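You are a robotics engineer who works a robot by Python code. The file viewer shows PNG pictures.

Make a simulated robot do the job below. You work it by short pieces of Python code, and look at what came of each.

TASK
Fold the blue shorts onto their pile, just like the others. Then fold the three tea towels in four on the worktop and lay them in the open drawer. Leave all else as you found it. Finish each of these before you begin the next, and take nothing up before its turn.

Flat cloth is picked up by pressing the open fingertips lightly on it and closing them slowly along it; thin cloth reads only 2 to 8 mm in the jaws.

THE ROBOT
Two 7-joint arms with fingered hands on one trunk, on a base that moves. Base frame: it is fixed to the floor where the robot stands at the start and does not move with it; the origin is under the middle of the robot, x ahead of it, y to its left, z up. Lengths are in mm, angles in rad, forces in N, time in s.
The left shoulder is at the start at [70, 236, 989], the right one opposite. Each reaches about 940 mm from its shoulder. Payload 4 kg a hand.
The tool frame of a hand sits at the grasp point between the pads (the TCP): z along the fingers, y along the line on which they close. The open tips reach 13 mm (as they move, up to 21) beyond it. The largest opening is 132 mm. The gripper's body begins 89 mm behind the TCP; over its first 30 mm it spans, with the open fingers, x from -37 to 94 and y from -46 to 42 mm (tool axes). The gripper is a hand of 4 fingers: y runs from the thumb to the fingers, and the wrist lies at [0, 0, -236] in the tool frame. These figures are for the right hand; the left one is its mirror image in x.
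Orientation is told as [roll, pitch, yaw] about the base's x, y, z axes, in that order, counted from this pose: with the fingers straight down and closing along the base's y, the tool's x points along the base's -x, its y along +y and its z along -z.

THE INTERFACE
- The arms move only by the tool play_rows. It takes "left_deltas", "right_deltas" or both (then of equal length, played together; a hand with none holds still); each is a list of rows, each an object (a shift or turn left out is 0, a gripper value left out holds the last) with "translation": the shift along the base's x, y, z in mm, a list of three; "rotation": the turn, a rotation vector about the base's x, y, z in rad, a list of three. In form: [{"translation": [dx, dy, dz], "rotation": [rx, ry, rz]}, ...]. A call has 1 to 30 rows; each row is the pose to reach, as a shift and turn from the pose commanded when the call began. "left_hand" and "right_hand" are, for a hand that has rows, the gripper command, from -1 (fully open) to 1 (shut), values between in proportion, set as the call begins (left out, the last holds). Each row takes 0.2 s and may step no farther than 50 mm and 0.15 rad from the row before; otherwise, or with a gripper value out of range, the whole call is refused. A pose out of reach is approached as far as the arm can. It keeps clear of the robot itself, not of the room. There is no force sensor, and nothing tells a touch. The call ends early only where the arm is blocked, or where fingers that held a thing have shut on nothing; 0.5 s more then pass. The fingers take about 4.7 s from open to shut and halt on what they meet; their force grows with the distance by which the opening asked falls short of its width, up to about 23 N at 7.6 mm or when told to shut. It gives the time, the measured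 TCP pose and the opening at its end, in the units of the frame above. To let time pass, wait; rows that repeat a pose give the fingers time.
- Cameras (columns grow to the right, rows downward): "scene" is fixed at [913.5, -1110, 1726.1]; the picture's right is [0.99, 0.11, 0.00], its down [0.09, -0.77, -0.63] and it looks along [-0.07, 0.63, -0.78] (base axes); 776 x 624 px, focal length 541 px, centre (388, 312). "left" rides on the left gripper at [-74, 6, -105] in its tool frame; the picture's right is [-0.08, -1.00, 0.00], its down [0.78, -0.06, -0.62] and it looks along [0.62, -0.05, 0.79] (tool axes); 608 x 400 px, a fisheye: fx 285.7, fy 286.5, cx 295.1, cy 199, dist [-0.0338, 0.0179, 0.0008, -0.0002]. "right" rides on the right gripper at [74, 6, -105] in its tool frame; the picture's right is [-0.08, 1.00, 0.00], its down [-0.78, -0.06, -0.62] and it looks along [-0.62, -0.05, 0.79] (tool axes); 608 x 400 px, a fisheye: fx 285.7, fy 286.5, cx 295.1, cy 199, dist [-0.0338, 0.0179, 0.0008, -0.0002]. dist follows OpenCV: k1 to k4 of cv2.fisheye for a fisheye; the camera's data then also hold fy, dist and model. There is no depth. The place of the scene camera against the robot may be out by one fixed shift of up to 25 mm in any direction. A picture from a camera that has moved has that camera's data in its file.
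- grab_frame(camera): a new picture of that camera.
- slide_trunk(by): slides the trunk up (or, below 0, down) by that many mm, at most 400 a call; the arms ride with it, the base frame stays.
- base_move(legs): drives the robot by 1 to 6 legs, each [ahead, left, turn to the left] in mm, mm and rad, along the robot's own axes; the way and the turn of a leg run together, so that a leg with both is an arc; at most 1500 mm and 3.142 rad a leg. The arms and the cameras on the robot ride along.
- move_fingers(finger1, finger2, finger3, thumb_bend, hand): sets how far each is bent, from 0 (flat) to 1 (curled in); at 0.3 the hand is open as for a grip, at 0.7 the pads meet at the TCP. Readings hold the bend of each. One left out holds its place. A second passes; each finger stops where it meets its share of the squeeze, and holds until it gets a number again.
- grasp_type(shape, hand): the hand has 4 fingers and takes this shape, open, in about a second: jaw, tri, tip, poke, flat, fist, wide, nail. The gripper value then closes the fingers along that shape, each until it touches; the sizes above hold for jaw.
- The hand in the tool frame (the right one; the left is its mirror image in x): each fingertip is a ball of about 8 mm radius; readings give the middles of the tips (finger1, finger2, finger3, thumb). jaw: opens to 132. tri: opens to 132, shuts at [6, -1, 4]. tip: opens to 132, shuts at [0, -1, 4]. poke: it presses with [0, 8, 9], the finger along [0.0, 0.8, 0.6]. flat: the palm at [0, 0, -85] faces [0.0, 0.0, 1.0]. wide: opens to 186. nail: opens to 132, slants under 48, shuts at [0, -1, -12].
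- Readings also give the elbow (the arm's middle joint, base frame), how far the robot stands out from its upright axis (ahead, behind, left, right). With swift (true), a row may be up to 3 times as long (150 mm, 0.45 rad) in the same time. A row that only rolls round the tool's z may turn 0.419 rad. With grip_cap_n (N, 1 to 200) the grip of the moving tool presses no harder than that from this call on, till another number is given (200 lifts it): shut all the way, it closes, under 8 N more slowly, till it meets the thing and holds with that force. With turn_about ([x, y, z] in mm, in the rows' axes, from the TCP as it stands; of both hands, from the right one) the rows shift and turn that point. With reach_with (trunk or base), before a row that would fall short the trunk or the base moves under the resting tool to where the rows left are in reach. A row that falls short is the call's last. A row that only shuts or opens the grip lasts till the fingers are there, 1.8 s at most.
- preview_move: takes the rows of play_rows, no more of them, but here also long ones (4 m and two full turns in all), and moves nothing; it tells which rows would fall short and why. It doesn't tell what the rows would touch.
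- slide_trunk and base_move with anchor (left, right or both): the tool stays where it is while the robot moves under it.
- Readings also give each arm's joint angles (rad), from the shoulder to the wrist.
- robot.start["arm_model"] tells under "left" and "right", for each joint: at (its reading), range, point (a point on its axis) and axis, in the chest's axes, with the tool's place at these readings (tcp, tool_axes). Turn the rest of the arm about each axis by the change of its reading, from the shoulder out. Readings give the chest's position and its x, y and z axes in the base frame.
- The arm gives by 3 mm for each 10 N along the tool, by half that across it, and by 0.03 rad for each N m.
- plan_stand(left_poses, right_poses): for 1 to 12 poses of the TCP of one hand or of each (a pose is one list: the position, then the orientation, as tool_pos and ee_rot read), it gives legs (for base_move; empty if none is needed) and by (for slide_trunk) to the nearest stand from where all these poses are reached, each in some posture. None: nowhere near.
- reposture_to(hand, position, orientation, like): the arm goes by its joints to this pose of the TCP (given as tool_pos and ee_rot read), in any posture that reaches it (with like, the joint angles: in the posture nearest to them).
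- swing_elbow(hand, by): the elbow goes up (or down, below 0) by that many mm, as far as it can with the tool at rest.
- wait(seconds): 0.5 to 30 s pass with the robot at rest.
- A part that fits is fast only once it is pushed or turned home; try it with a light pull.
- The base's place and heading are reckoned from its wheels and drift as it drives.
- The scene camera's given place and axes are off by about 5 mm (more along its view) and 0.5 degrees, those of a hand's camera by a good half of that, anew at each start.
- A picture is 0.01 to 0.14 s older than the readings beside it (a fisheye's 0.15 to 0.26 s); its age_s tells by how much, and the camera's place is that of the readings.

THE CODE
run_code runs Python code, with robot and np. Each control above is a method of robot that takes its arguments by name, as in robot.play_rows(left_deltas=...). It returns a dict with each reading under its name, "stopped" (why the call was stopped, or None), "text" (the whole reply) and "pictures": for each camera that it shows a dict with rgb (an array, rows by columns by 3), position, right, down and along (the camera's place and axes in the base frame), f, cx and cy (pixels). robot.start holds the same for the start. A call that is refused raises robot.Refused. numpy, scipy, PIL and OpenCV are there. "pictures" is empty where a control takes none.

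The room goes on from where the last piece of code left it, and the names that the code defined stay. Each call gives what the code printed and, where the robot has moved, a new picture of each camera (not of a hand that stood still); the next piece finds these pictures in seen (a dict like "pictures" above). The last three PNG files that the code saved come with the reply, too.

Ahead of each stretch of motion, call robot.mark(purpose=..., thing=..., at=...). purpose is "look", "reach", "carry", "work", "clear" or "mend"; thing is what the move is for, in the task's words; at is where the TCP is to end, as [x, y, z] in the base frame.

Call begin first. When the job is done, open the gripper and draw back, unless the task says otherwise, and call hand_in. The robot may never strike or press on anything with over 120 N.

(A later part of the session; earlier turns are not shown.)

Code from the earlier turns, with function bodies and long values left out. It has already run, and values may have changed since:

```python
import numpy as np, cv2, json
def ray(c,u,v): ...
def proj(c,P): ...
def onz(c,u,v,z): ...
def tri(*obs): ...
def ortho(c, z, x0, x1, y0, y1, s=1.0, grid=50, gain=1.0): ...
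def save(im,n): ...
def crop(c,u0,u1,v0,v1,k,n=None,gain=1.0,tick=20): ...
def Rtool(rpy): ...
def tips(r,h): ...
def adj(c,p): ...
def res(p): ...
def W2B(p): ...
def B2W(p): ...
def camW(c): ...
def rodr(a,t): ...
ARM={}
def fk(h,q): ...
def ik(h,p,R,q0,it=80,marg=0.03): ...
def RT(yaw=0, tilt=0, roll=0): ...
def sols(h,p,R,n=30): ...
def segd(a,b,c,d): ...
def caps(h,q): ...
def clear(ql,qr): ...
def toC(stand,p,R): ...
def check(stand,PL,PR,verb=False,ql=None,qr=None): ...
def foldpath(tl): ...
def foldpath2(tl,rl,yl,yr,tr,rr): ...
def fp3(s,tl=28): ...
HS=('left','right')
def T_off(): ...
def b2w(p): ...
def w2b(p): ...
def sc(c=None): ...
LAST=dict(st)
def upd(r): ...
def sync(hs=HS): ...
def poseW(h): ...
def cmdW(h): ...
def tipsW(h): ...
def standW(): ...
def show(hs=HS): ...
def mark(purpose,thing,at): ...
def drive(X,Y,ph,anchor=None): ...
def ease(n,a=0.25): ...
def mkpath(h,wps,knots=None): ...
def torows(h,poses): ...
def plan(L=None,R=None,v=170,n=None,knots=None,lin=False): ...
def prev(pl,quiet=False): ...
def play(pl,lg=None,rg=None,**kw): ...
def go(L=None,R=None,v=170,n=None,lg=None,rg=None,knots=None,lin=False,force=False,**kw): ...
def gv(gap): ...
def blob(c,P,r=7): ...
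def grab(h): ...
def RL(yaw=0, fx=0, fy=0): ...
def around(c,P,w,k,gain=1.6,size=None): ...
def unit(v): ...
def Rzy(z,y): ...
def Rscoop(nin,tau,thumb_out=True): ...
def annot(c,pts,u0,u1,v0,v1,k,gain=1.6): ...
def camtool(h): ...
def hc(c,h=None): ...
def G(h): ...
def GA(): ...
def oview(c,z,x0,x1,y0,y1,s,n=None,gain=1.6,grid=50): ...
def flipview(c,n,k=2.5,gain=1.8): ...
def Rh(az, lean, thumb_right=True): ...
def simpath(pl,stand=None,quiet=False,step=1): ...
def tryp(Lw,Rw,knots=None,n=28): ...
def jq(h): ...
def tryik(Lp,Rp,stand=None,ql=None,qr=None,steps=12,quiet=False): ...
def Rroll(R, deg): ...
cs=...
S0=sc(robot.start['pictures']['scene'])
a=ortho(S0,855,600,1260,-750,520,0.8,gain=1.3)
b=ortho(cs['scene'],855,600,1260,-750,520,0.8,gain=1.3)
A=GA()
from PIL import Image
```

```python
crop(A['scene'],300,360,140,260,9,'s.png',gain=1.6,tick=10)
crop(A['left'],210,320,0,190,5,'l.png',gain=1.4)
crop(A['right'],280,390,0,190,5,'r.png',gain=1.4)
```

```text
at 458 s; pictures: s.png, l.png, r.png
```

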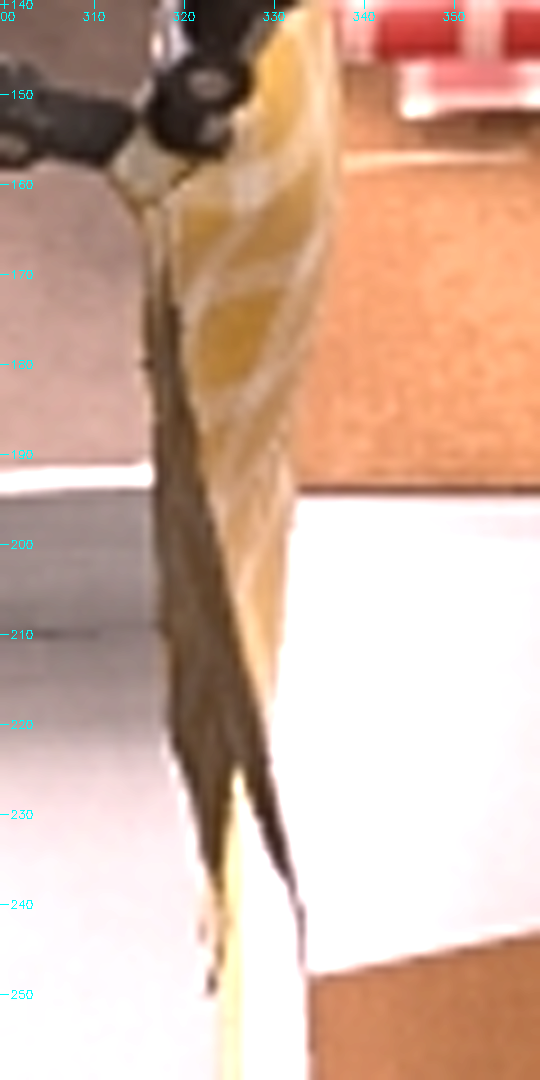

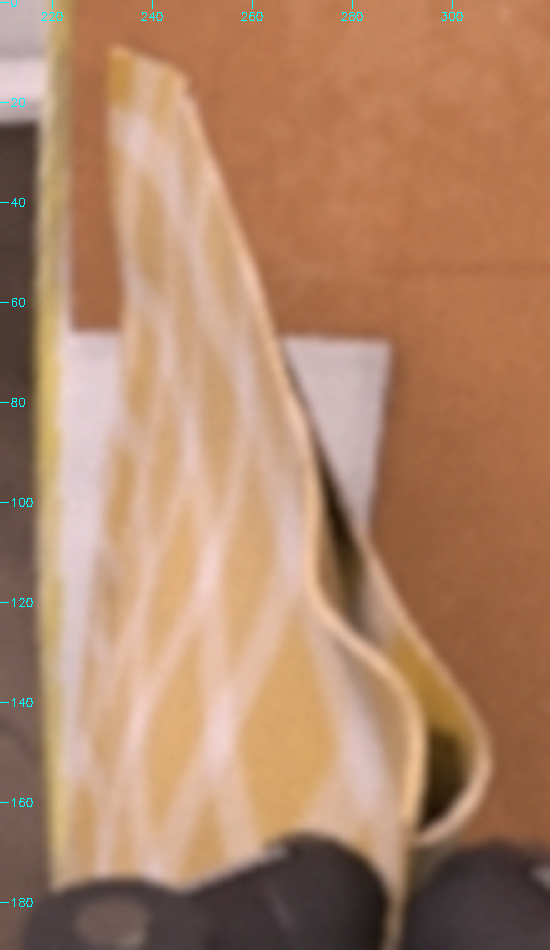

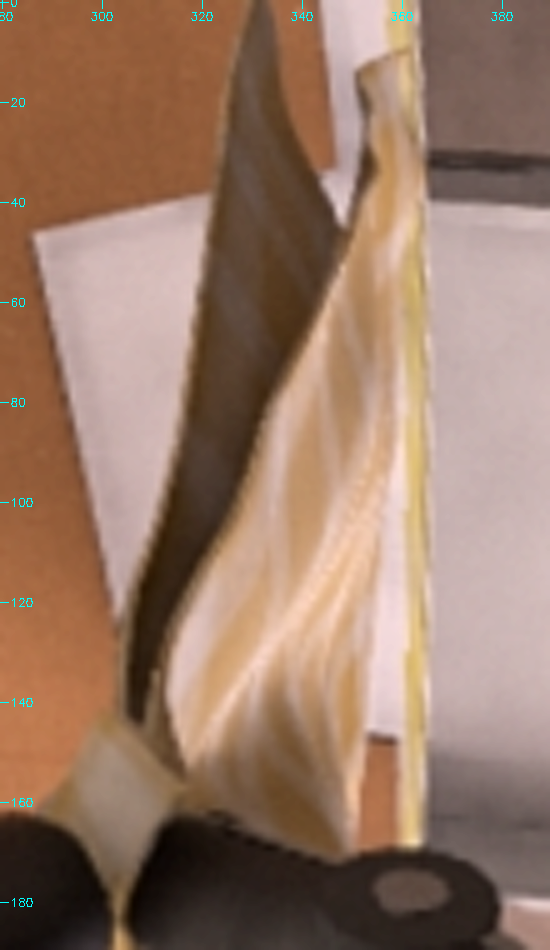

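```python
print(tri((A['scene'],323,250),(A['right'],355,12)))
print(tri((A['scene'],333.7,248),(A['right'],332,-3)))
for h in HS: print(h,np.round(tipsW(h),0))
for k in('left','right'):
    c=A[k];print(k,{a:c[a] for a in c if a!='rgb'})
crop(A['scene'],310,345,215,265,20,'s.png',gain=1.0,tick=5)
crop(A['left'],220,270,0,50,16,'l.png',gain=1.4,tick=10)
crop(A['right'],320,375,0,60,16,'r.png',gain=1.4,tick=10)
```

```text
(array([ 625.9, -366.9,  894.5]), [3.2, 3.2])
(array([ 648.2, -389. ,  918.8]), [0.0, 0.0])
left [[ 562.  -34. 1099.]
 [ 630.  -52. 1123.]
 [ 562.  -79. 1111.]
 [ 646.  -49. 1129.]]
right [[ 557. -363. 1099.]
 [ 623. -347. 1125.]
 [ 563. -320. 1111.]
 [ 638. -348. 1130.]]
left {'position': array([ 603.20738057,   54.51465001, 1206.1582694 ]), 'right': array([0.95224987, 0.15465869, 0.2631    ]), 'down': array([-0.12536486, -0.5878325 ,  0.7992    ]), 'along': array([ 0.27818997, -0.79401766, -0.5404    ]), 'f': 285.7, 'cx': 295.1, 'cy': 199.0, 'fy': 286.5, 'dist': array([-0.0338,  0.0179,  0.0008, -0.0002]), 'model': 'fisheye', 'age_s': 0.22}
right {'position': array([ 595.41894141, -447.9307183 , 1212.75642023]), 'right': array([-0.95302066,  0.1441707 , -0.2663    ]), 'down': array([-0.12408053,  0.61634312,  0.7776    ]), 'along': array([ 0.2762131 ,  0.77420337, -0.5695    ]), 'f': 285.7, 'cx': 295.1, 'cy': 199.0, 'fy': 286.5, 'dist': array([-0.0338,  0.0179,  0.0008, -0.0002]), 'model': 'fisheye', 'age_s': 0.228}
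at 458 s; pictures: s.png, l.png, r.png
```

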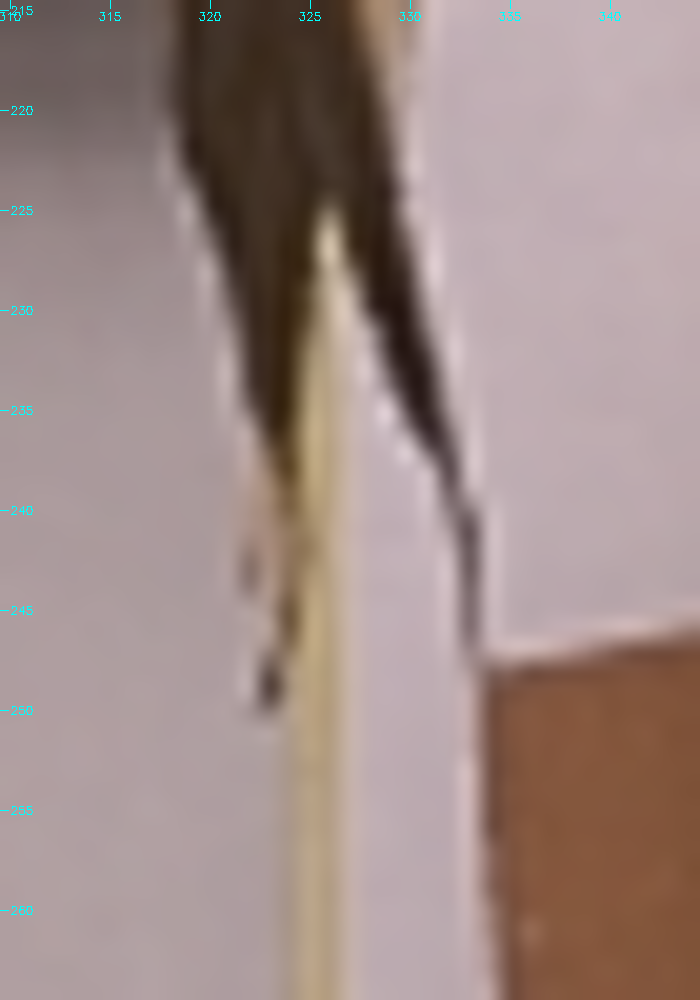

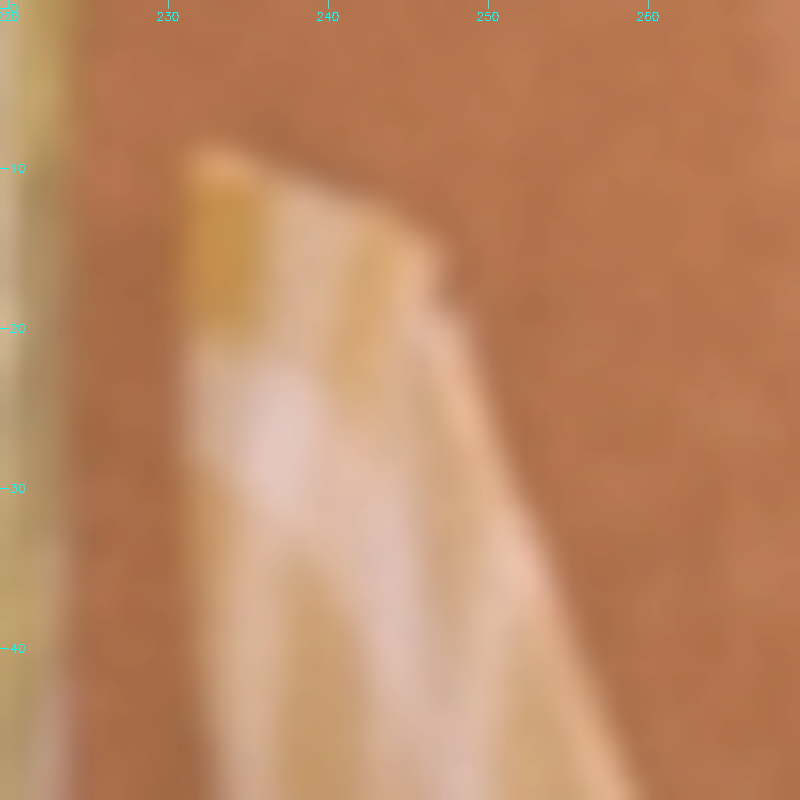

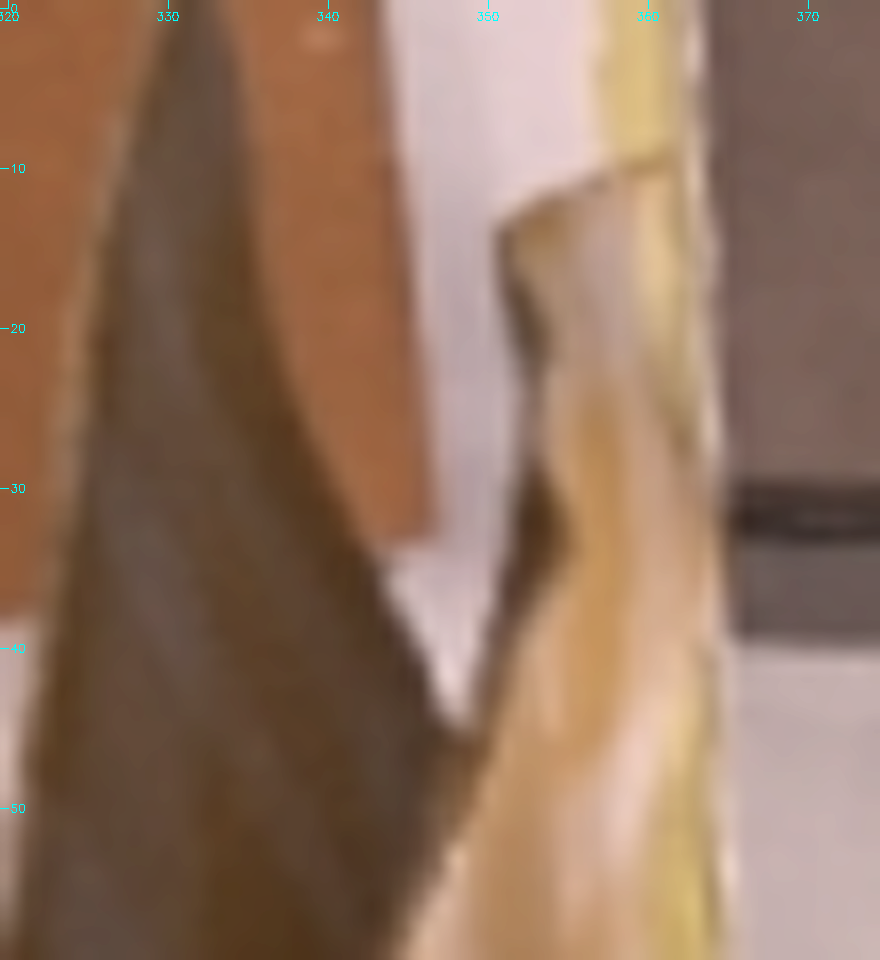

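```python
def both(x,z,fx,yl=-50,yr=-348,fy=15):
    return (np.array([x,yl,z]),RL(90,fx,-fy-1)),(np.array([x,yr,z]),RL(90,fx,fy-1))
ws=[both(606,1085,17),both(606,1045,15),both(650,1036,12),both(705,1032,10)]
Lw=[w[0] for w in ws];Rw=[w[1] for w in ws]
print(tryp(Lw,Rw))
print(LAST.keys())
```

```text
n 28 left hand would fall short: row 7, 8 (row 7: joint 4, 5 at its end (1 is at the shoulder); short by 9.0 mm and 0.0 rad; another posture of the arm reaches the last pose; with reach_with the robot looks for a place from which the rows are in reach)
right hand would fall short: row 6, 7, 8, 9 (row 6: joint 4, 5 at its end (1 is at the shoulder); short by 9.0 mm and 0.0 rad; another posture of the arm reaches the last pose; with reach_with the robot looks for a place from which the rows are in reach)
False
dict_keys(['stopped', 'text', 'clock', 'left_tool_pos', 'left_ee_rot', 'left_finger_gap', 'left_shape', 'left_bend', 'left_fingertips', 'left_joint angles', 'left_elbow', 'right_tool_pos', 'right_ee_rot', 'right_finger_gap', 'right_shape', 'right_bend', 'right_fingertips', 'right_joint angles', 'right_elbow', 'trunk travel left (down, up)', 'robot x, y, heading', 'stands out', 'chest position', 'chest axes', 'pictures', 'arm_model', "left joints allow a turn about the tool's z of", "right joints allow a turn about the tool's z of"])
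at 458 s; pictures: scene
```

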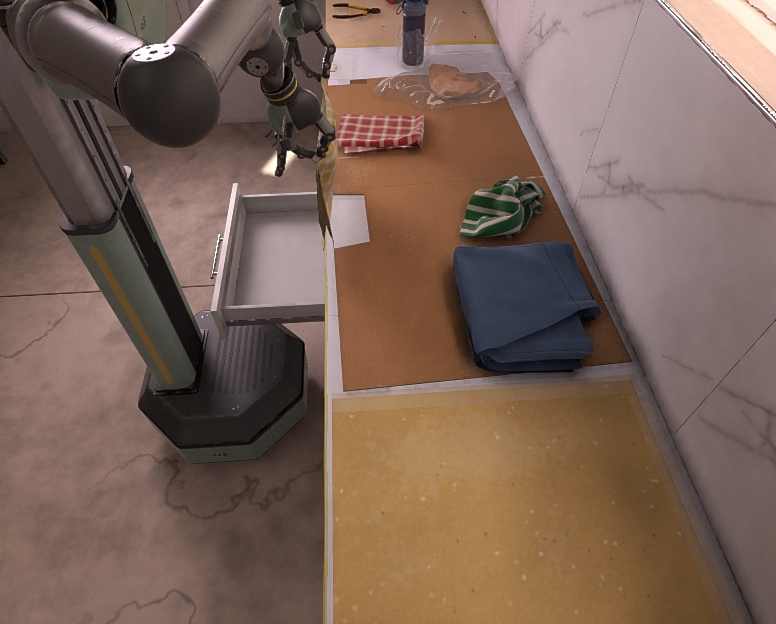

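```python
for fx in (8,22,27,32):
  for fy in (15,):
    ws=[both(604,1104,fx,fy=fy),both(600,1050,fx,fy=fy),both(650,1036,min(fx,15)),both(705,1032,10)]
    print('fx',fx,fy);print(tryp([w[0] for w in ws],[w[1] for w in ws]))
print(LAST['chest position'],LAST['left_elbow'])
```

```text
fx 8 15
n 28 every row is in reach
True
fx 22 15
n 28 left hand would fall short: row 4, 5, 6, 7, 8, 9, 10, 11, 12, 13 (row 4: joint 4, 5 at its end (1 is at the shoulder); short by 7.0 mm and 0.017 rad; another posture of the arm reaches the last pose; with reach_with the robot looks for a place from which the rows are in reach)
right hand would fall short: row 4, 5, 6, 7, 8, 9, 10, 11, 12, 13 (row 4: joint 4, 5 at its end (1 is at the shoulder); short by 8.0 mm and 0.017 rad; another posture of the arm reaches the last pose; with reach_with the robot looks for a place from which the rows are in reach)
False
fx 27 15
n 28 left hand would fall short: row 4, 5, 6, 7, 8, 9, 10, 11, 12, 13, 14, 15 (row 4: joint 4, 5 at its end (1 is at the shoulder); short by 7.0 mm and 0.017 rad; another posture of the arm reaches the last pose; with reach_with the robot looks for a place from which the rows are in reach)
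right hand would fall short: row 4, 5, 6, 7, 8, 9, 10, 11, 12, 13, 14, 15 (row 4: joint 4, 5 at its end (1 is at the shoulder); short by 8.0 mm and 0.035 rad; another posture of the arm reaches the last pose; with reach_with the robot looks for a place from which the rows are in reach)
False
fx 32 15
n 28 left hand would fall short: row 4, 5, 6, 7, 8, 9, 10, 11, 12, 13, 14, 15, 16 (row 4: joint 4, 5 at its end (1 is at the shoulder); short by 6.0 mm and 0.035 rad; another posture of the arm reaches the last pose; with reach_with the robot looks for a place from which the rows are in reach)
right hand would fall short: row 4, 5, 6, 7, 8, 9, 10, 11, 12, 13, 14, 15, 16 (row 4: joint 4, 5 at its end (1 is at the shoulder); short by 7.0 mm and 0.035 rad; another posture of the arm reaches the last pose; with reach_with the robot looks for a place from which the rows are in reach)
False
[261.3, -154.1, 1408.4] [444.0, 397.0, 1433.1]
at 458 s; pictures: scene
```

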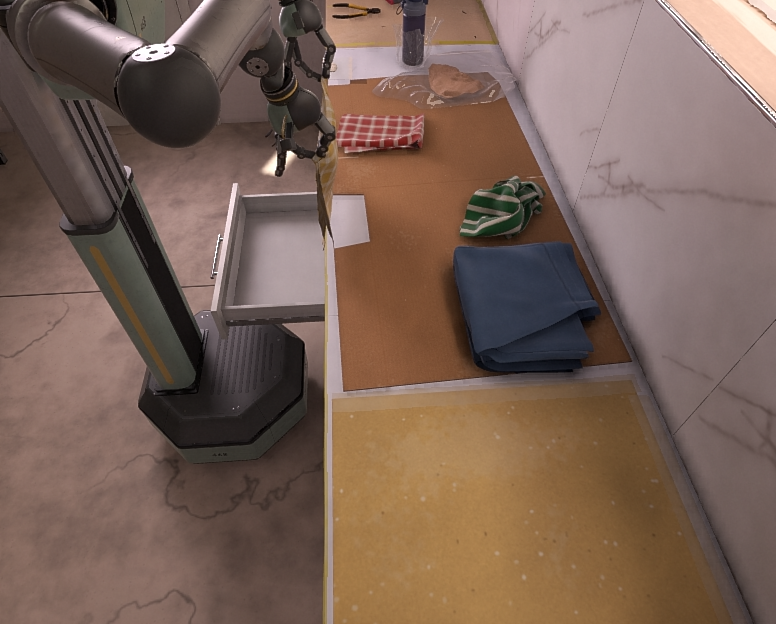

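```python
mark('work','yellow tea towel',[705,-199,1032])
ws=[both(603,1104,8),both(599,1050,8),both(650,1036,8),both(705,1032,10)]
go([w[0] for w in ws],[w[1] for w in ws],v=110)
show();A=GA()
crop(A['scene'],300,440,100,300,5,'s.png',gain=1.3)
crop(A['left'],150,380,0,260,4,'l.png',gain=1.3)
crop(A['right'],220,450,0,260,4,'r.png',gain=1.3)
```

```text
left W [ 705.4  -49.5 1032.4] cmd [ 705.  -50. 1032.] z [ 0.17 -0.28 -0.95] y [-0.98 -0.05 -0.17] gap 0.0 q [ 1.49  0.88 -1.73  2.05 -1.06 -0.19 -0.44]
right W [ 704.5 -347.6 1033. ] cmd [ 705. -348. 1032.] z [ 0.18  0.24 -0.96] y [-0.98  0.04 -0.17] gap 8.4 q [ 1.51  0.87 -1.75  2.06 -1.09 -0.21 -0.41]
stand [ 213.6 -198.1    0.2 1407.9] t 461.6
at 462 s; pictures: scene, right, left, s.png, l.png, r.png
```

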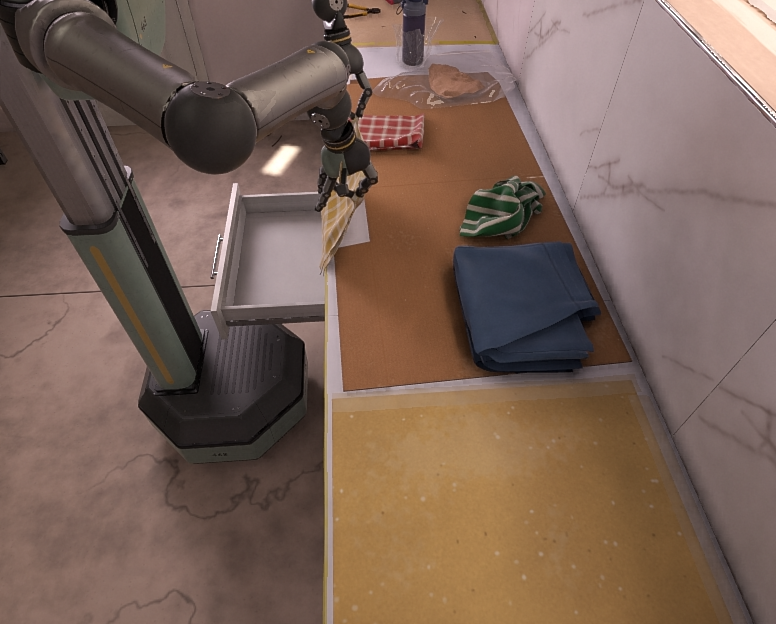

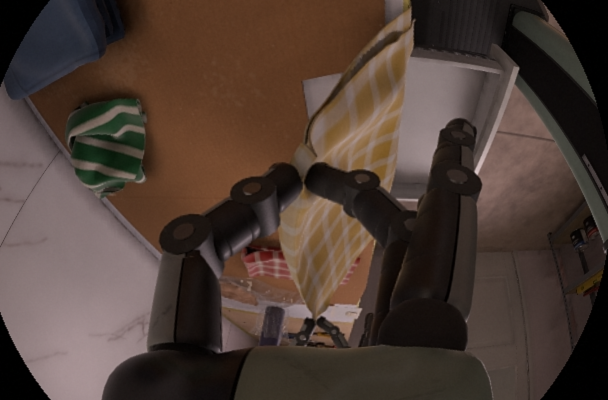

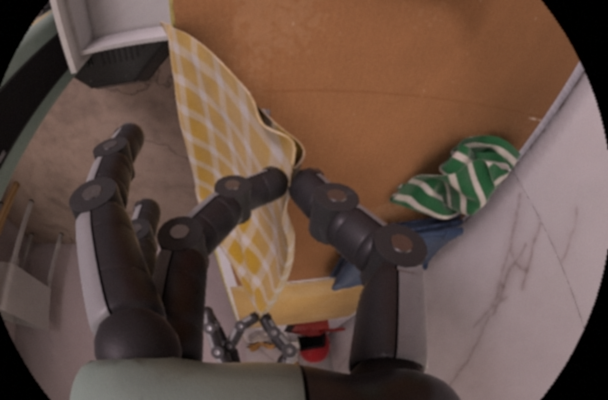

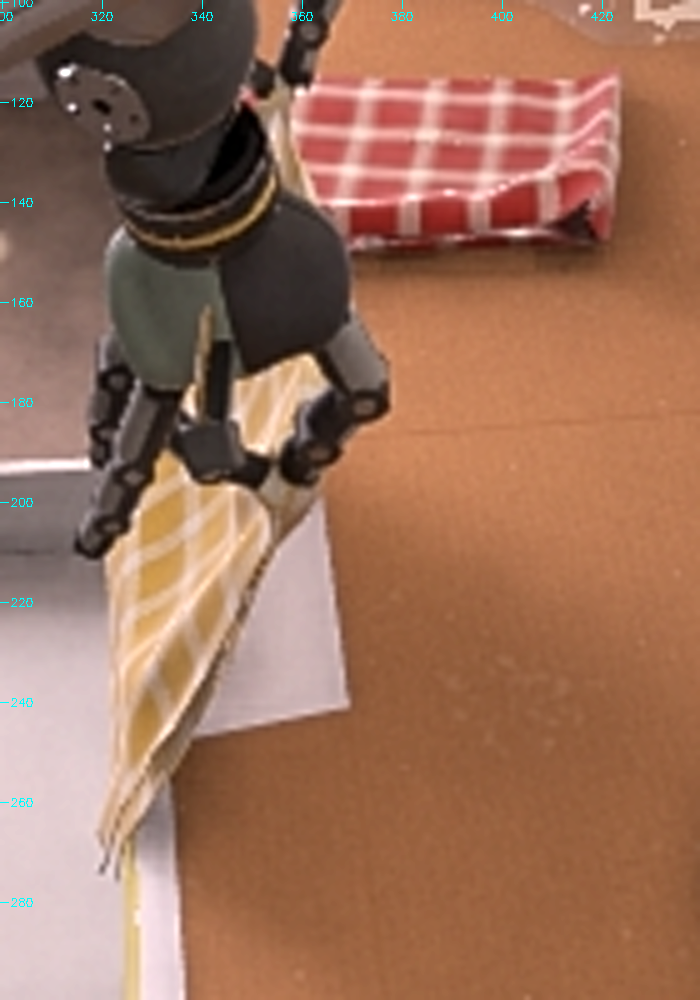

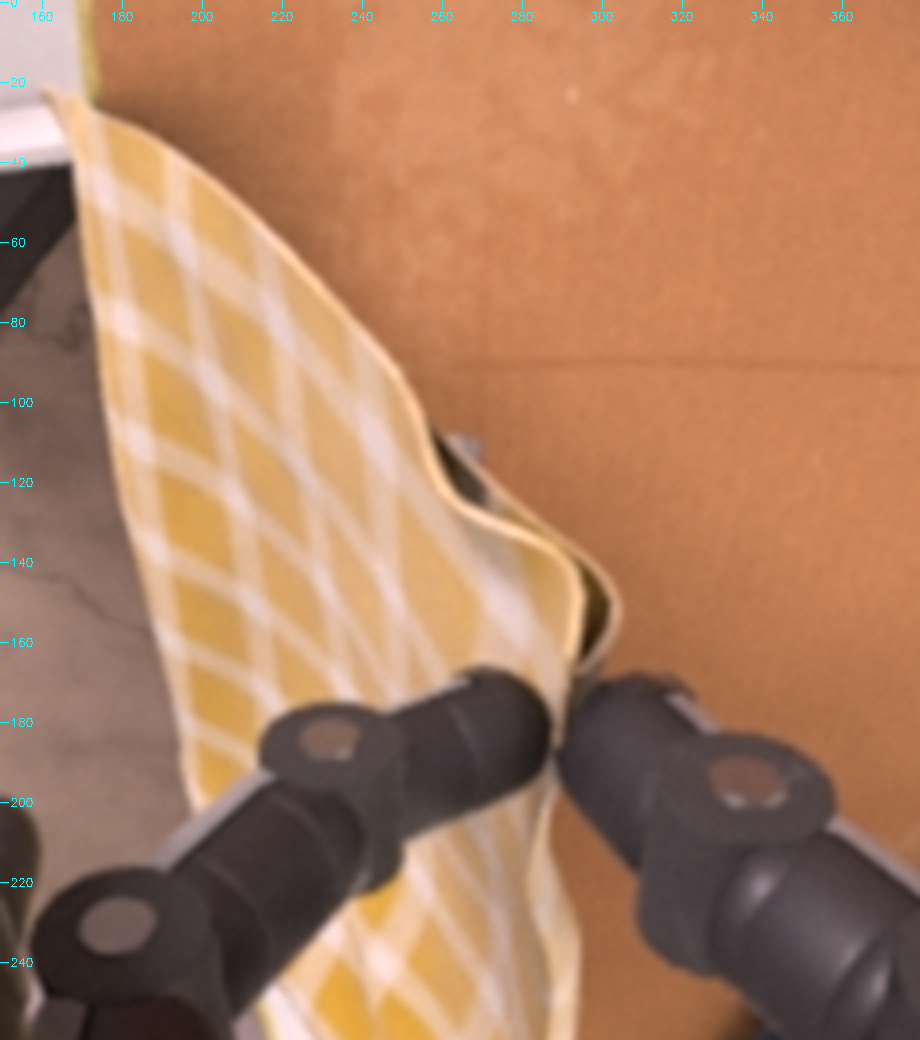

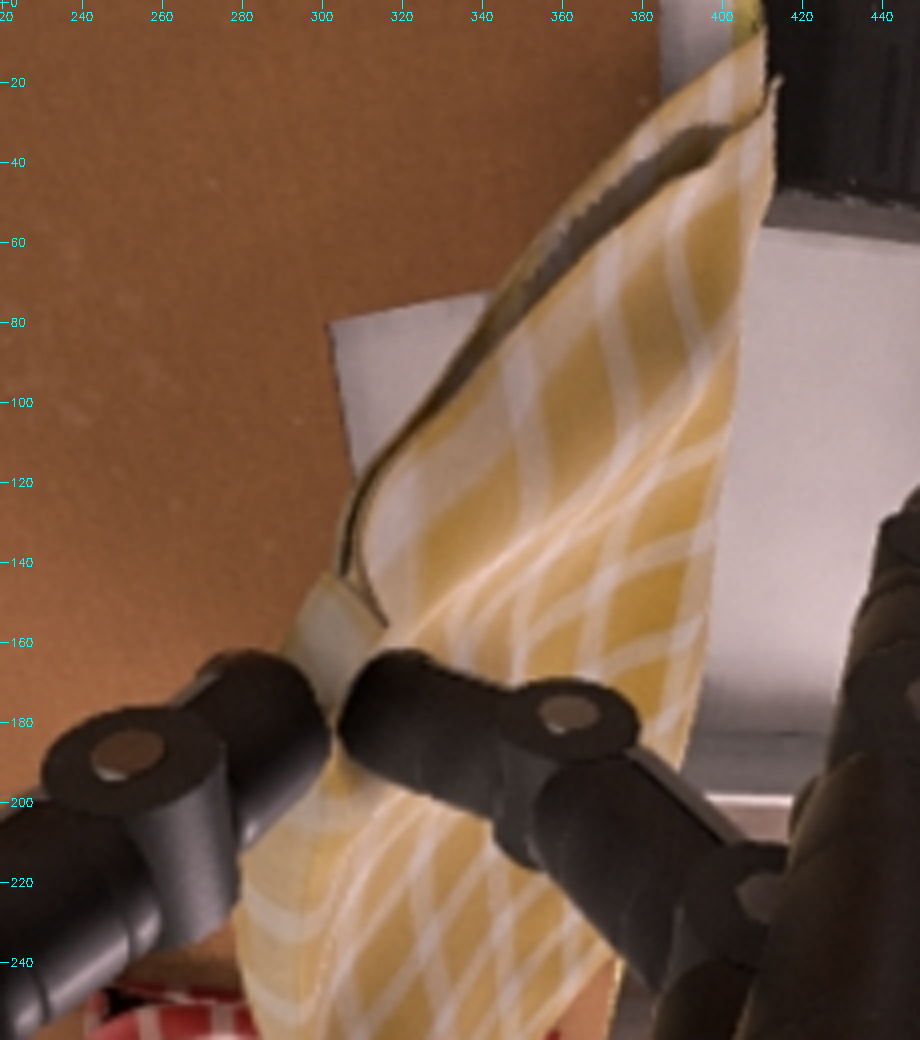

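```python
mark('work','yellow tea towel',[900,-199,878])
ws=[both(790,1002,4),both(860,935,-3,fy=12),both(900,878,-7,fy=10)]
go([w[0] for w in ws],[w[1] for w in ws],v=130)
show();A=GA()
for h in HS: print(h,np.round(tipsW(h),0))
oview(A['scene'],858,600,1000,-450,60,2,'s.png',gain=1.3)
oview(A['left'],858,600,1000,-300,60,2,'l.png',gain=1.3)
oview(A['right'],858,600,1000,-450,-100,2,'r.png',gain=1.3)
```

```text
n 12 left hand would fall short: row 11, 12 (row 11: joint 3 at its end (1 is at the shoulder); short by 10.0 mm and 0.017 rad; another posture of the arm reaches the last pose; with reach_with the robot looks for a place from which the rows are in reach)
right hand would fall short: row 11, 12 (row 11: joint 3 at its end (1 is at the shoulder); short by 10.0 mm and 0.017 rad; another posture of the arm reaches the last pose; with reach_with the robot looks for a place from which the rows are in reach)
Traceback (most recent call last):
  File "code173", line 3, in <module>
    go([w[0] for w in ws],[w[1] for w in ws],v=130)
    ~~^^^^^^^^^^^^^^^^^^^^^^^^^^^^^^^^^^^^^^^^^^^^^
  File "code15", line 53, in go
    if not force and not prev(pl,True): raise RuntimeError('would fall short')
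                                        ^^^^^^^^^^^^^^^^^^^^^^^^^^^^^^^^^^^^^^
RuntimeError: would fall short
at 462 s; pictures: scene
```

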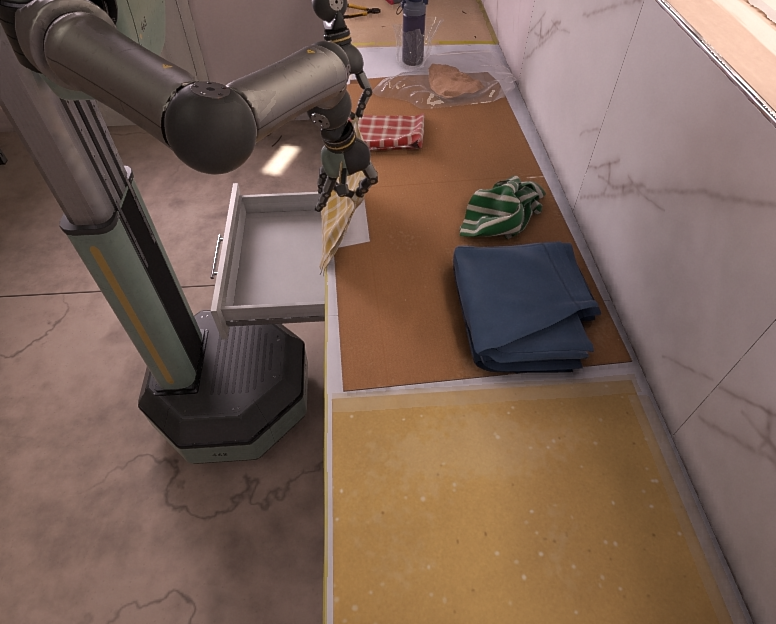

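```python
print(ARM['left']['rng'].round(2).tolist())
for cz in (1408,1350,1300):
    st=standW().copy();st[3]=cz
    print('chest',cz)
    l,r=both(900,878,-7,fy=10)
    Lp=[l,(np.array([800,-120,930]),RL(135,10,-5)),(np.array([680,-199,871]),RL(180,15,0)),(np.array([680,-199,1060]),RL(180,15,0)),(np.array([660,-120,1070]),RL(135,12,-10)),(np.array([605,-70,1060]),RL(90,8,-12)),(np.array([605,-70,990]),RL(90,8,-12)),(np.array([830,-70,885]),RL(90,-6,-10))]
    Rp=[r,(np.array([890,-280,930]),RL(135,0,5)),(np.array([885,-199,871]),RL(180,0,0)),(np.array([885,-199,1060]),RL(180,0,0)),(np.array([805,-265,1070]),RL(135,4,8)),(np.array([605,-275,1060]),RL(90,8,12)),(np.array([605,-275,990]),RL(90,8,12)),(np.array([830,-275,885]),RL(90,-6,10))]
    tryik(Lp,Rp,st)
```

```text
[[-1.15, 2.97], [-0.4, 2.57], [-2.57, 2.57], [0.03, 2.51], [-1.47, 1.47], [-2.01, 2.01], [-3.0, 3.0]]
chest 1408
[np.float64(30.6), np.float64(31.5)] clr 203 [ 1.25 -0.07 -2.54  0.19 -0.74  1.01 -0.73] [ 1.27 -0.07 -2.54  0.22 -0.77  0.98 -0.73]
[np.float64(85.4), np.float64(0.1)] clr 60 [ 1.27 -0.2  -1.39  0.06 -1.32 -0.21 -0.57] [ 1.39 -0.11 -2.2   0.39 -1.07  0.53 -1.66]
[np.float64(0.2), np.float64(34.5)] clr -12 [ 1.07  0.21 -1.68  1.55 -1.25 -0.73  1.25] [ 1.26 -0.34 -2.54  0.25 -0.88  0.71 -2.11]
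[np.float64(0.1), np.float64(0.2)] clr -36 [ 1.61  0.19 -1.76  1.91 -1.43 -0.28  1.71] [ 1.58 -0.35 -2.37  0.32 -1.27  0.76 -2.36]
[np.float64(0.2), np.float64(0.0)] clr 141 [ 1.64  0.6  -1.77  2.18 -1.23 -0.25  0.77] [ 1.49  0.39 -1.53  1.41 -1.41 -0.06 -1.34]
[np.float64(0.0), np.float64(0.0)] clr 145 [ 1.65  0.81 -1.84  2.35 -1.16 -0.24 -0.07] [ 1.36  0.66 -1.49  2.3  -1.44 -0.31  0.04]
[np.float64(0.3), np.float64(0.0)] clr 145 [ 1.49  0.79 -1.92  2.25 -1.04 -0.39 -0.22] [ 1.21  0.66 -1.57  2.19 -1.31 -0.48 -0.13]
[np.float64(0.0), np.float64(0.1)] clr 144 [ 1.36  0.17 -2.04  0.76 -1.03  0.41 -0.88] [ 1.25  0.04 -1.74  0.51 -1.22  0.2  -1.08]
chest 1350
[np.float64(10.0), np.float64(11.5)] clr 190 [ 1.36 -0.07 -2.54  0.25 -0.87  1.03 -0.81] [ 1.36 -0.08 -2.54  0.24 -0.91  1.01 -0.83]
[np.float64(94.6), np.float64(0.3)] clr 56 [ 1.38 -0.23 -1.55  0.06 -1.44 -0.04 -0.49] [ 1.4  -0.2  -1.78  0.06 -1.36  0.25 -2.05]
[np.float64(0.1), np.float64(16.4)] clr -33 [ 1.15  0.22 -1.62  1.67 -1.43 -0.68  1.42] [ 1.33 -0.37 -2.54  0.22 -1.    0.77 -2.19]
[np.float64(0.0), np.float64(0.1)] clr -31 [ 1.77  0.2  -1.74  1.96 -1.43 -0.12  1.76] [ 1.69 -0.34 -2.35  0.35 -1.36  0.81 -2.4 ]
[np.float64(0.1), np.float64(0.0)] clr 141 [ 1.79  0.61 -1.74  2.23 -1.26 -0.1   0.84] [ 1.64  0.39 -1.59  1.45 -1.43  0.07 -1.28]
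[np.float64(0.0), np.float64(0.0)] clr 145 [ 1.8   0.82 -1.79  2.41 -1.22 -0.07  0.02] [ 1.56  0.66 -1.5   2.36 -1.44 -0.12  0.14]
[np.float64(0.2), np.float64(0.2)] clr 145 [ 1.64  0.8  -1.88  2.34 -1.12 -0.26 -0.09] [ 1.41  0.66 -1.6   2.28 -1.35 -0.32  0.02]
[np.float64(0.2), np.float64(0.0)] clr 144 [ 1.47  0.25 -2.02  0.95 -1.08  0.39 -0.81] [ 1.37  0.16 -1.75  0.8  -1.26  0.21 -0.92]
chest 1300
[np.float64(0.3), np.float64(0.6)] clr 189 [ 1.47 -0.05 -2.53  0.35 -0.94  1.04 -0.84] [ 1.5  -0.03 -2.54  0.42 -0.93  1.   -0.8 ]
[np.float64(0.0), np.float64(0.2)] clr 109 [ 1.36  0.41 -1.44  1.5  -1.44 -0.3   0.26] [ 1.72  0.04 -2.3   0.89 -0.98  0.61 -1.36]
[np.float64(0.0), np.float64(1.8)] clr -26 [ 1.35  0.2  -1.71  1.78 -1.44 -0.51  1.57] [ 1.48 -0.33 -2.54  0.39 -0.99  0.79 -2.12]
[np.float64(0.0), np.float64(0.1)] clr -19 [ 1.9   0.21 -1.72  1.98 -1.42  0.01  1.77] [ 1.82 -0.32 -2.41  0.48 -1.33  0.92 -2.33]
[np.float64(0.0), np.float64(0.0)] clr 141 [ 1.92  0.61 -1.72  2.24 -1.28  0.04  0.88] [ 1.78  0.38 -1.65  1.46 -1.43  0.2  -1.25]
[np.float64(0.0), np.float64(0.0)] clr 145 [ 1.94  0.83 -1.75  2.43 -1.24  0.09  0.07] [ 1.71  0.66 -1.47  2.38 -1.44  0.04  0.19]
[np.float64(0.1), np.float64(0.1)] clr 145 [ 1.79  0.81 -1.85  2.4  -1.17 -0.12 -0.01] [ 1.56  0.66 -1.58  2.34 -1.37 -0.18  0.11]
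[np.float64(0.1), np.float64(0.2)] clr 144 [ 1.58  0.29 -2.02  1.06 -1.12  0.41 -0.76] [ 1.47  0.21 -1.77  0.93 -1.29  0.25 -0.83]
at 462 s; pictures: none, as the robot has not moved
```

```python
print(LAST['left_fingertips'],LAST['right_fingertips'])
for h in HS:
    p,R=poseW(h);print(h,np.round((tipsW(h)-p)@R,0).tolist())
for cz in (1300,1250):
  for fl,fr in ((20,5),(28,5),(28,12),(35,12)):
    st=standW().copy();st[3]=cz
    print('chest',cz,fl,fr)
    l,r=both(880,878,-5,fy=10)
    Lp=[l,(np.array([780,-110,930]),RL(135,15,-5)),(np.array([658,-199,871]),RL(180,fl,0)),(np.array([658,-199,1040]),RL(180,fl,0))]
    Rp=[r,(np.array([870,-280,930]),RL(135,5,5)),(np.array([866,-199,871]),RL(180,fr,0)),(np.array([866,-199,1040]),RL(180,fr,0))]
    q=tryik(Lp[:2],Rp[:2],st,quiet=True)
    tryik(Lp[2:],Rp[2:],st,q['left'],q['right'])
```

```text
[[-23.2, 77.2, 3.6], [0.6, 6.1, 5.9], [23.4, 77.2, 4.4], [-0.8, -10.7, 4.2]] [[23.0, 83.0, 2.9], [0.8, 13.9, 2.3], [-22.1, 77.0, 3.4], [0.2, -2.5, 1.5]]
left [[-23.0, 77.0, 4.0], [1.0, 6.0, 6.0], [23.0, 77.0, 4.0], [-1.0, -11.0, 4.0]]
right [[23.0, 83.0, 3.0], [1.0, 14.0, 2.0], [-22.0, 77.0, 3.0], [0.0, -3.0, 1.0]]
chest 1300 20 5
[np.float64(0.0), np.float64(0.0)] clr 43 [ 1.39  0.17 -1.81  1.9  -1.43 -0.6   1.75] [ 1.59 -0.13 -2.23  0.83 -1.02  0.36 -2.04]
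[np.float64(0.2), np.float64(0.1)] clr 58 [ 1.89  0.17 -1.75  2.11 -1.42 -0.12  1.93] [ 1.89 -0.07 -2.11  0.99 -1.22  0.5  -2.06]
chest 1300 28 5
[np.float64(0.3), np.float64(0.0)] clr 69 [ 1.43  0.1  -1.93  1.95 -1.44 -0.73  1.92] [ 1.59 -0.13 -2.23  0.83 -1.02  0.36 -2.04]
[np.float64(0.0), np.float64(0.1)] clr 72 [ 1.95  0.1  -1.82  2.19 -1.42 -0.24  2.08] [ 1.89 -0.07 -2.11  0.99 -1.22  0.5  -2.06]
chest 1300 28 12
[np.float64(0.3), np.float64(0.0)] clr 75 [ 1.43  0.1  -1.93  1.95 -1.44 -0.73  1.92] [ 1.62 -0.05 -2.19  1.05 -0.96  0.14 -1.94]
[np.float64(0.0), np.float64(0.0)] clr 90 [ 1.95  0.1  -1.82  2.19 -1.42 -0.24  2.08] [ 1.91  0.01 -2.06  1.19 -1.16  0.3  -1.93]
chest 1300 35 12
[np.float64(0.0), np.float64(0.0)] clr 97 [ 1.52 -0.03 -2.1   1.98 -1.42 -0.8   2.13] [ 1.62 -0.05 -2.19  1.05 -0.96  0.14 -1.94]
[np.float64(0.3), np.float64(0.0)] clr 92 [ 2.    0.01 -1.9   2.25 -1.43 -0.34  2.24] [ 1.91  0.01 -2.06  1.19 -1.16  0.3  -1.93]
chest 1250 20 5
[np.float64(0.0), np.float64(0.0)] clr 50 [ 1.56  0.15 -1.83  1.99 -1.43 -0.45  1.85] [ 1.69 -0.1  -2.19  0.93 -1.07  0.38 -2.03]
[np.float64(0.1), np.float64(0.2)] clr 56 [ 2.    0.19 -1.7   2.11 -1.43  0.02  1.92] [ 1.97 -0.09 -2.11  0.96 -1.27  0.58 -2.09]
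chest 1250 28 5
[np.float64(0.0), np.float64(0.0)] clr 76 [ 1.61  0.07 -1.94  2.05 -1.43 -0.58  2.02] [ 1.69 -0.1  -2.19  0.93 -1.07  0.38 -2.03]
[np.float64(0.2), np.float64(0.2)] clr 67 [ 2.05  0.14 -1.74  2.2  -1.43 -0.11  2.06] [ 1.97 -0.09 -2.11  0.96 -1.27  0.58 -2.09]
chest 1250 28 12
[np.float64(0.0), np.float64(0.0)] clr 81 [ 1.61  0.07 -1.94  2.05 -1.43 -0.58  2.02] [ 1.71 -0.02 -2.15  1.13 -1.02  0.18 -1.92]
[np.float64(0.2), np.float64(0.1)] clr 90 [ 2.05  0.14 -1.74  2.2  -1.43 -0.11  2.06] [ 2.    0.01 -2.04  1.18 -1.21  0.38 -1.95]
chest 1250 35 12
[np.float64(0.1), np.float64(0.0)] clr 102 [ 1.68 -0.05 -2.07  2.09 -1.43 -0.66  2.22] [ 1.71 -0.02 -2.15  1.13 -1.02  0.18 -1.92]
[np.float64(0.1), np.float64(0.1)] clr 91 [ 2.11  0.06 -1.8   2.27 -1.44 -0.21  2.2 ] [ 2.    0.01 -2.04  1.18 -1.21  0.38 -1.95]
at 462 s; pictures: none, as the robot has not moved
```

```python
mark('work','yellow tea towel',[885,-199,878])
upd(robot.slide_trunk(by=-108,anchor='both'));sync();show()
ws=[both(780,1000,4),both(848,935,-2,fy=12),both(885,878,-6,fy=10)]
go([w[0] for w in ws],[w[1] for w in ws],v=130)
show();A=GA()
for h in HS: print(h,np.round(tipsW(h),0))
oview(A['scene'],858,600,1000,-450,60,2,'s.png',gain=1.3)
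oview(A['left'],858,600,1000,-300,60,2,'l.png',gain=1.3)
oview(A['right'],858,600,1000,-450,-100,2,'r.png',gain=1.3)
```

```text
left W [ 704.9  -49.6 1033.2] cmd [ 704.9  -49.6 1033.2] z [ 0.17 -0.28 -0.95] y [-0.98 -0.05 -0.17] gap 0.0 q [ 1.7   0.9  -1.64  2.14 -1.23  0.01 -0.3 ]
right W [ 705.4 -347.4 1034.2] cmd [ 705.4 -347.4 1034.2] z [ 0.18  0.24 -0.96] y [-0.98  0.04 -0.17] gap 8.4 q [ 1.72  0.88 -1.64  2.14 -1.27 -0.   -0.27]
stand [ 213.6 -198.1    0.2 1303.7] t 464.1
left W [884.7 -50.3 876.3] cmd [885. -50. 878.] z [-0.1  -0.19 -0.98] y [-0.99  0.02  0.1 ] gap 0.0 q [ 1.5   0.12 -2.04  0.59 -1.22  0.56 -1.03]
right W [ 884.8 -347.9  876.2] cmd [ 885. -348.  878.] z [-0.11  0.16 -0.98] y [-0.99 -0.02  0.11] gap 8.4 q [ 1.5   0.11 -2.05  0.57 -1.24  0.55 -1.04]
stand [ 213.6 -198.1    0.2 1301.2] t 468.2
left [[807. -27. 876.]
 [878. -52. 871.]
 [808. -73. 884.]
 [895. -50. 871.]]
right [[ 802. -372.  879.]
 [ 871. -349.  875.]
 [ 808. -327.  885.]
 [ 887. -348.  874.]]
at 468 s; pictures: scene, right, left, s.png, l.png, r.png
```

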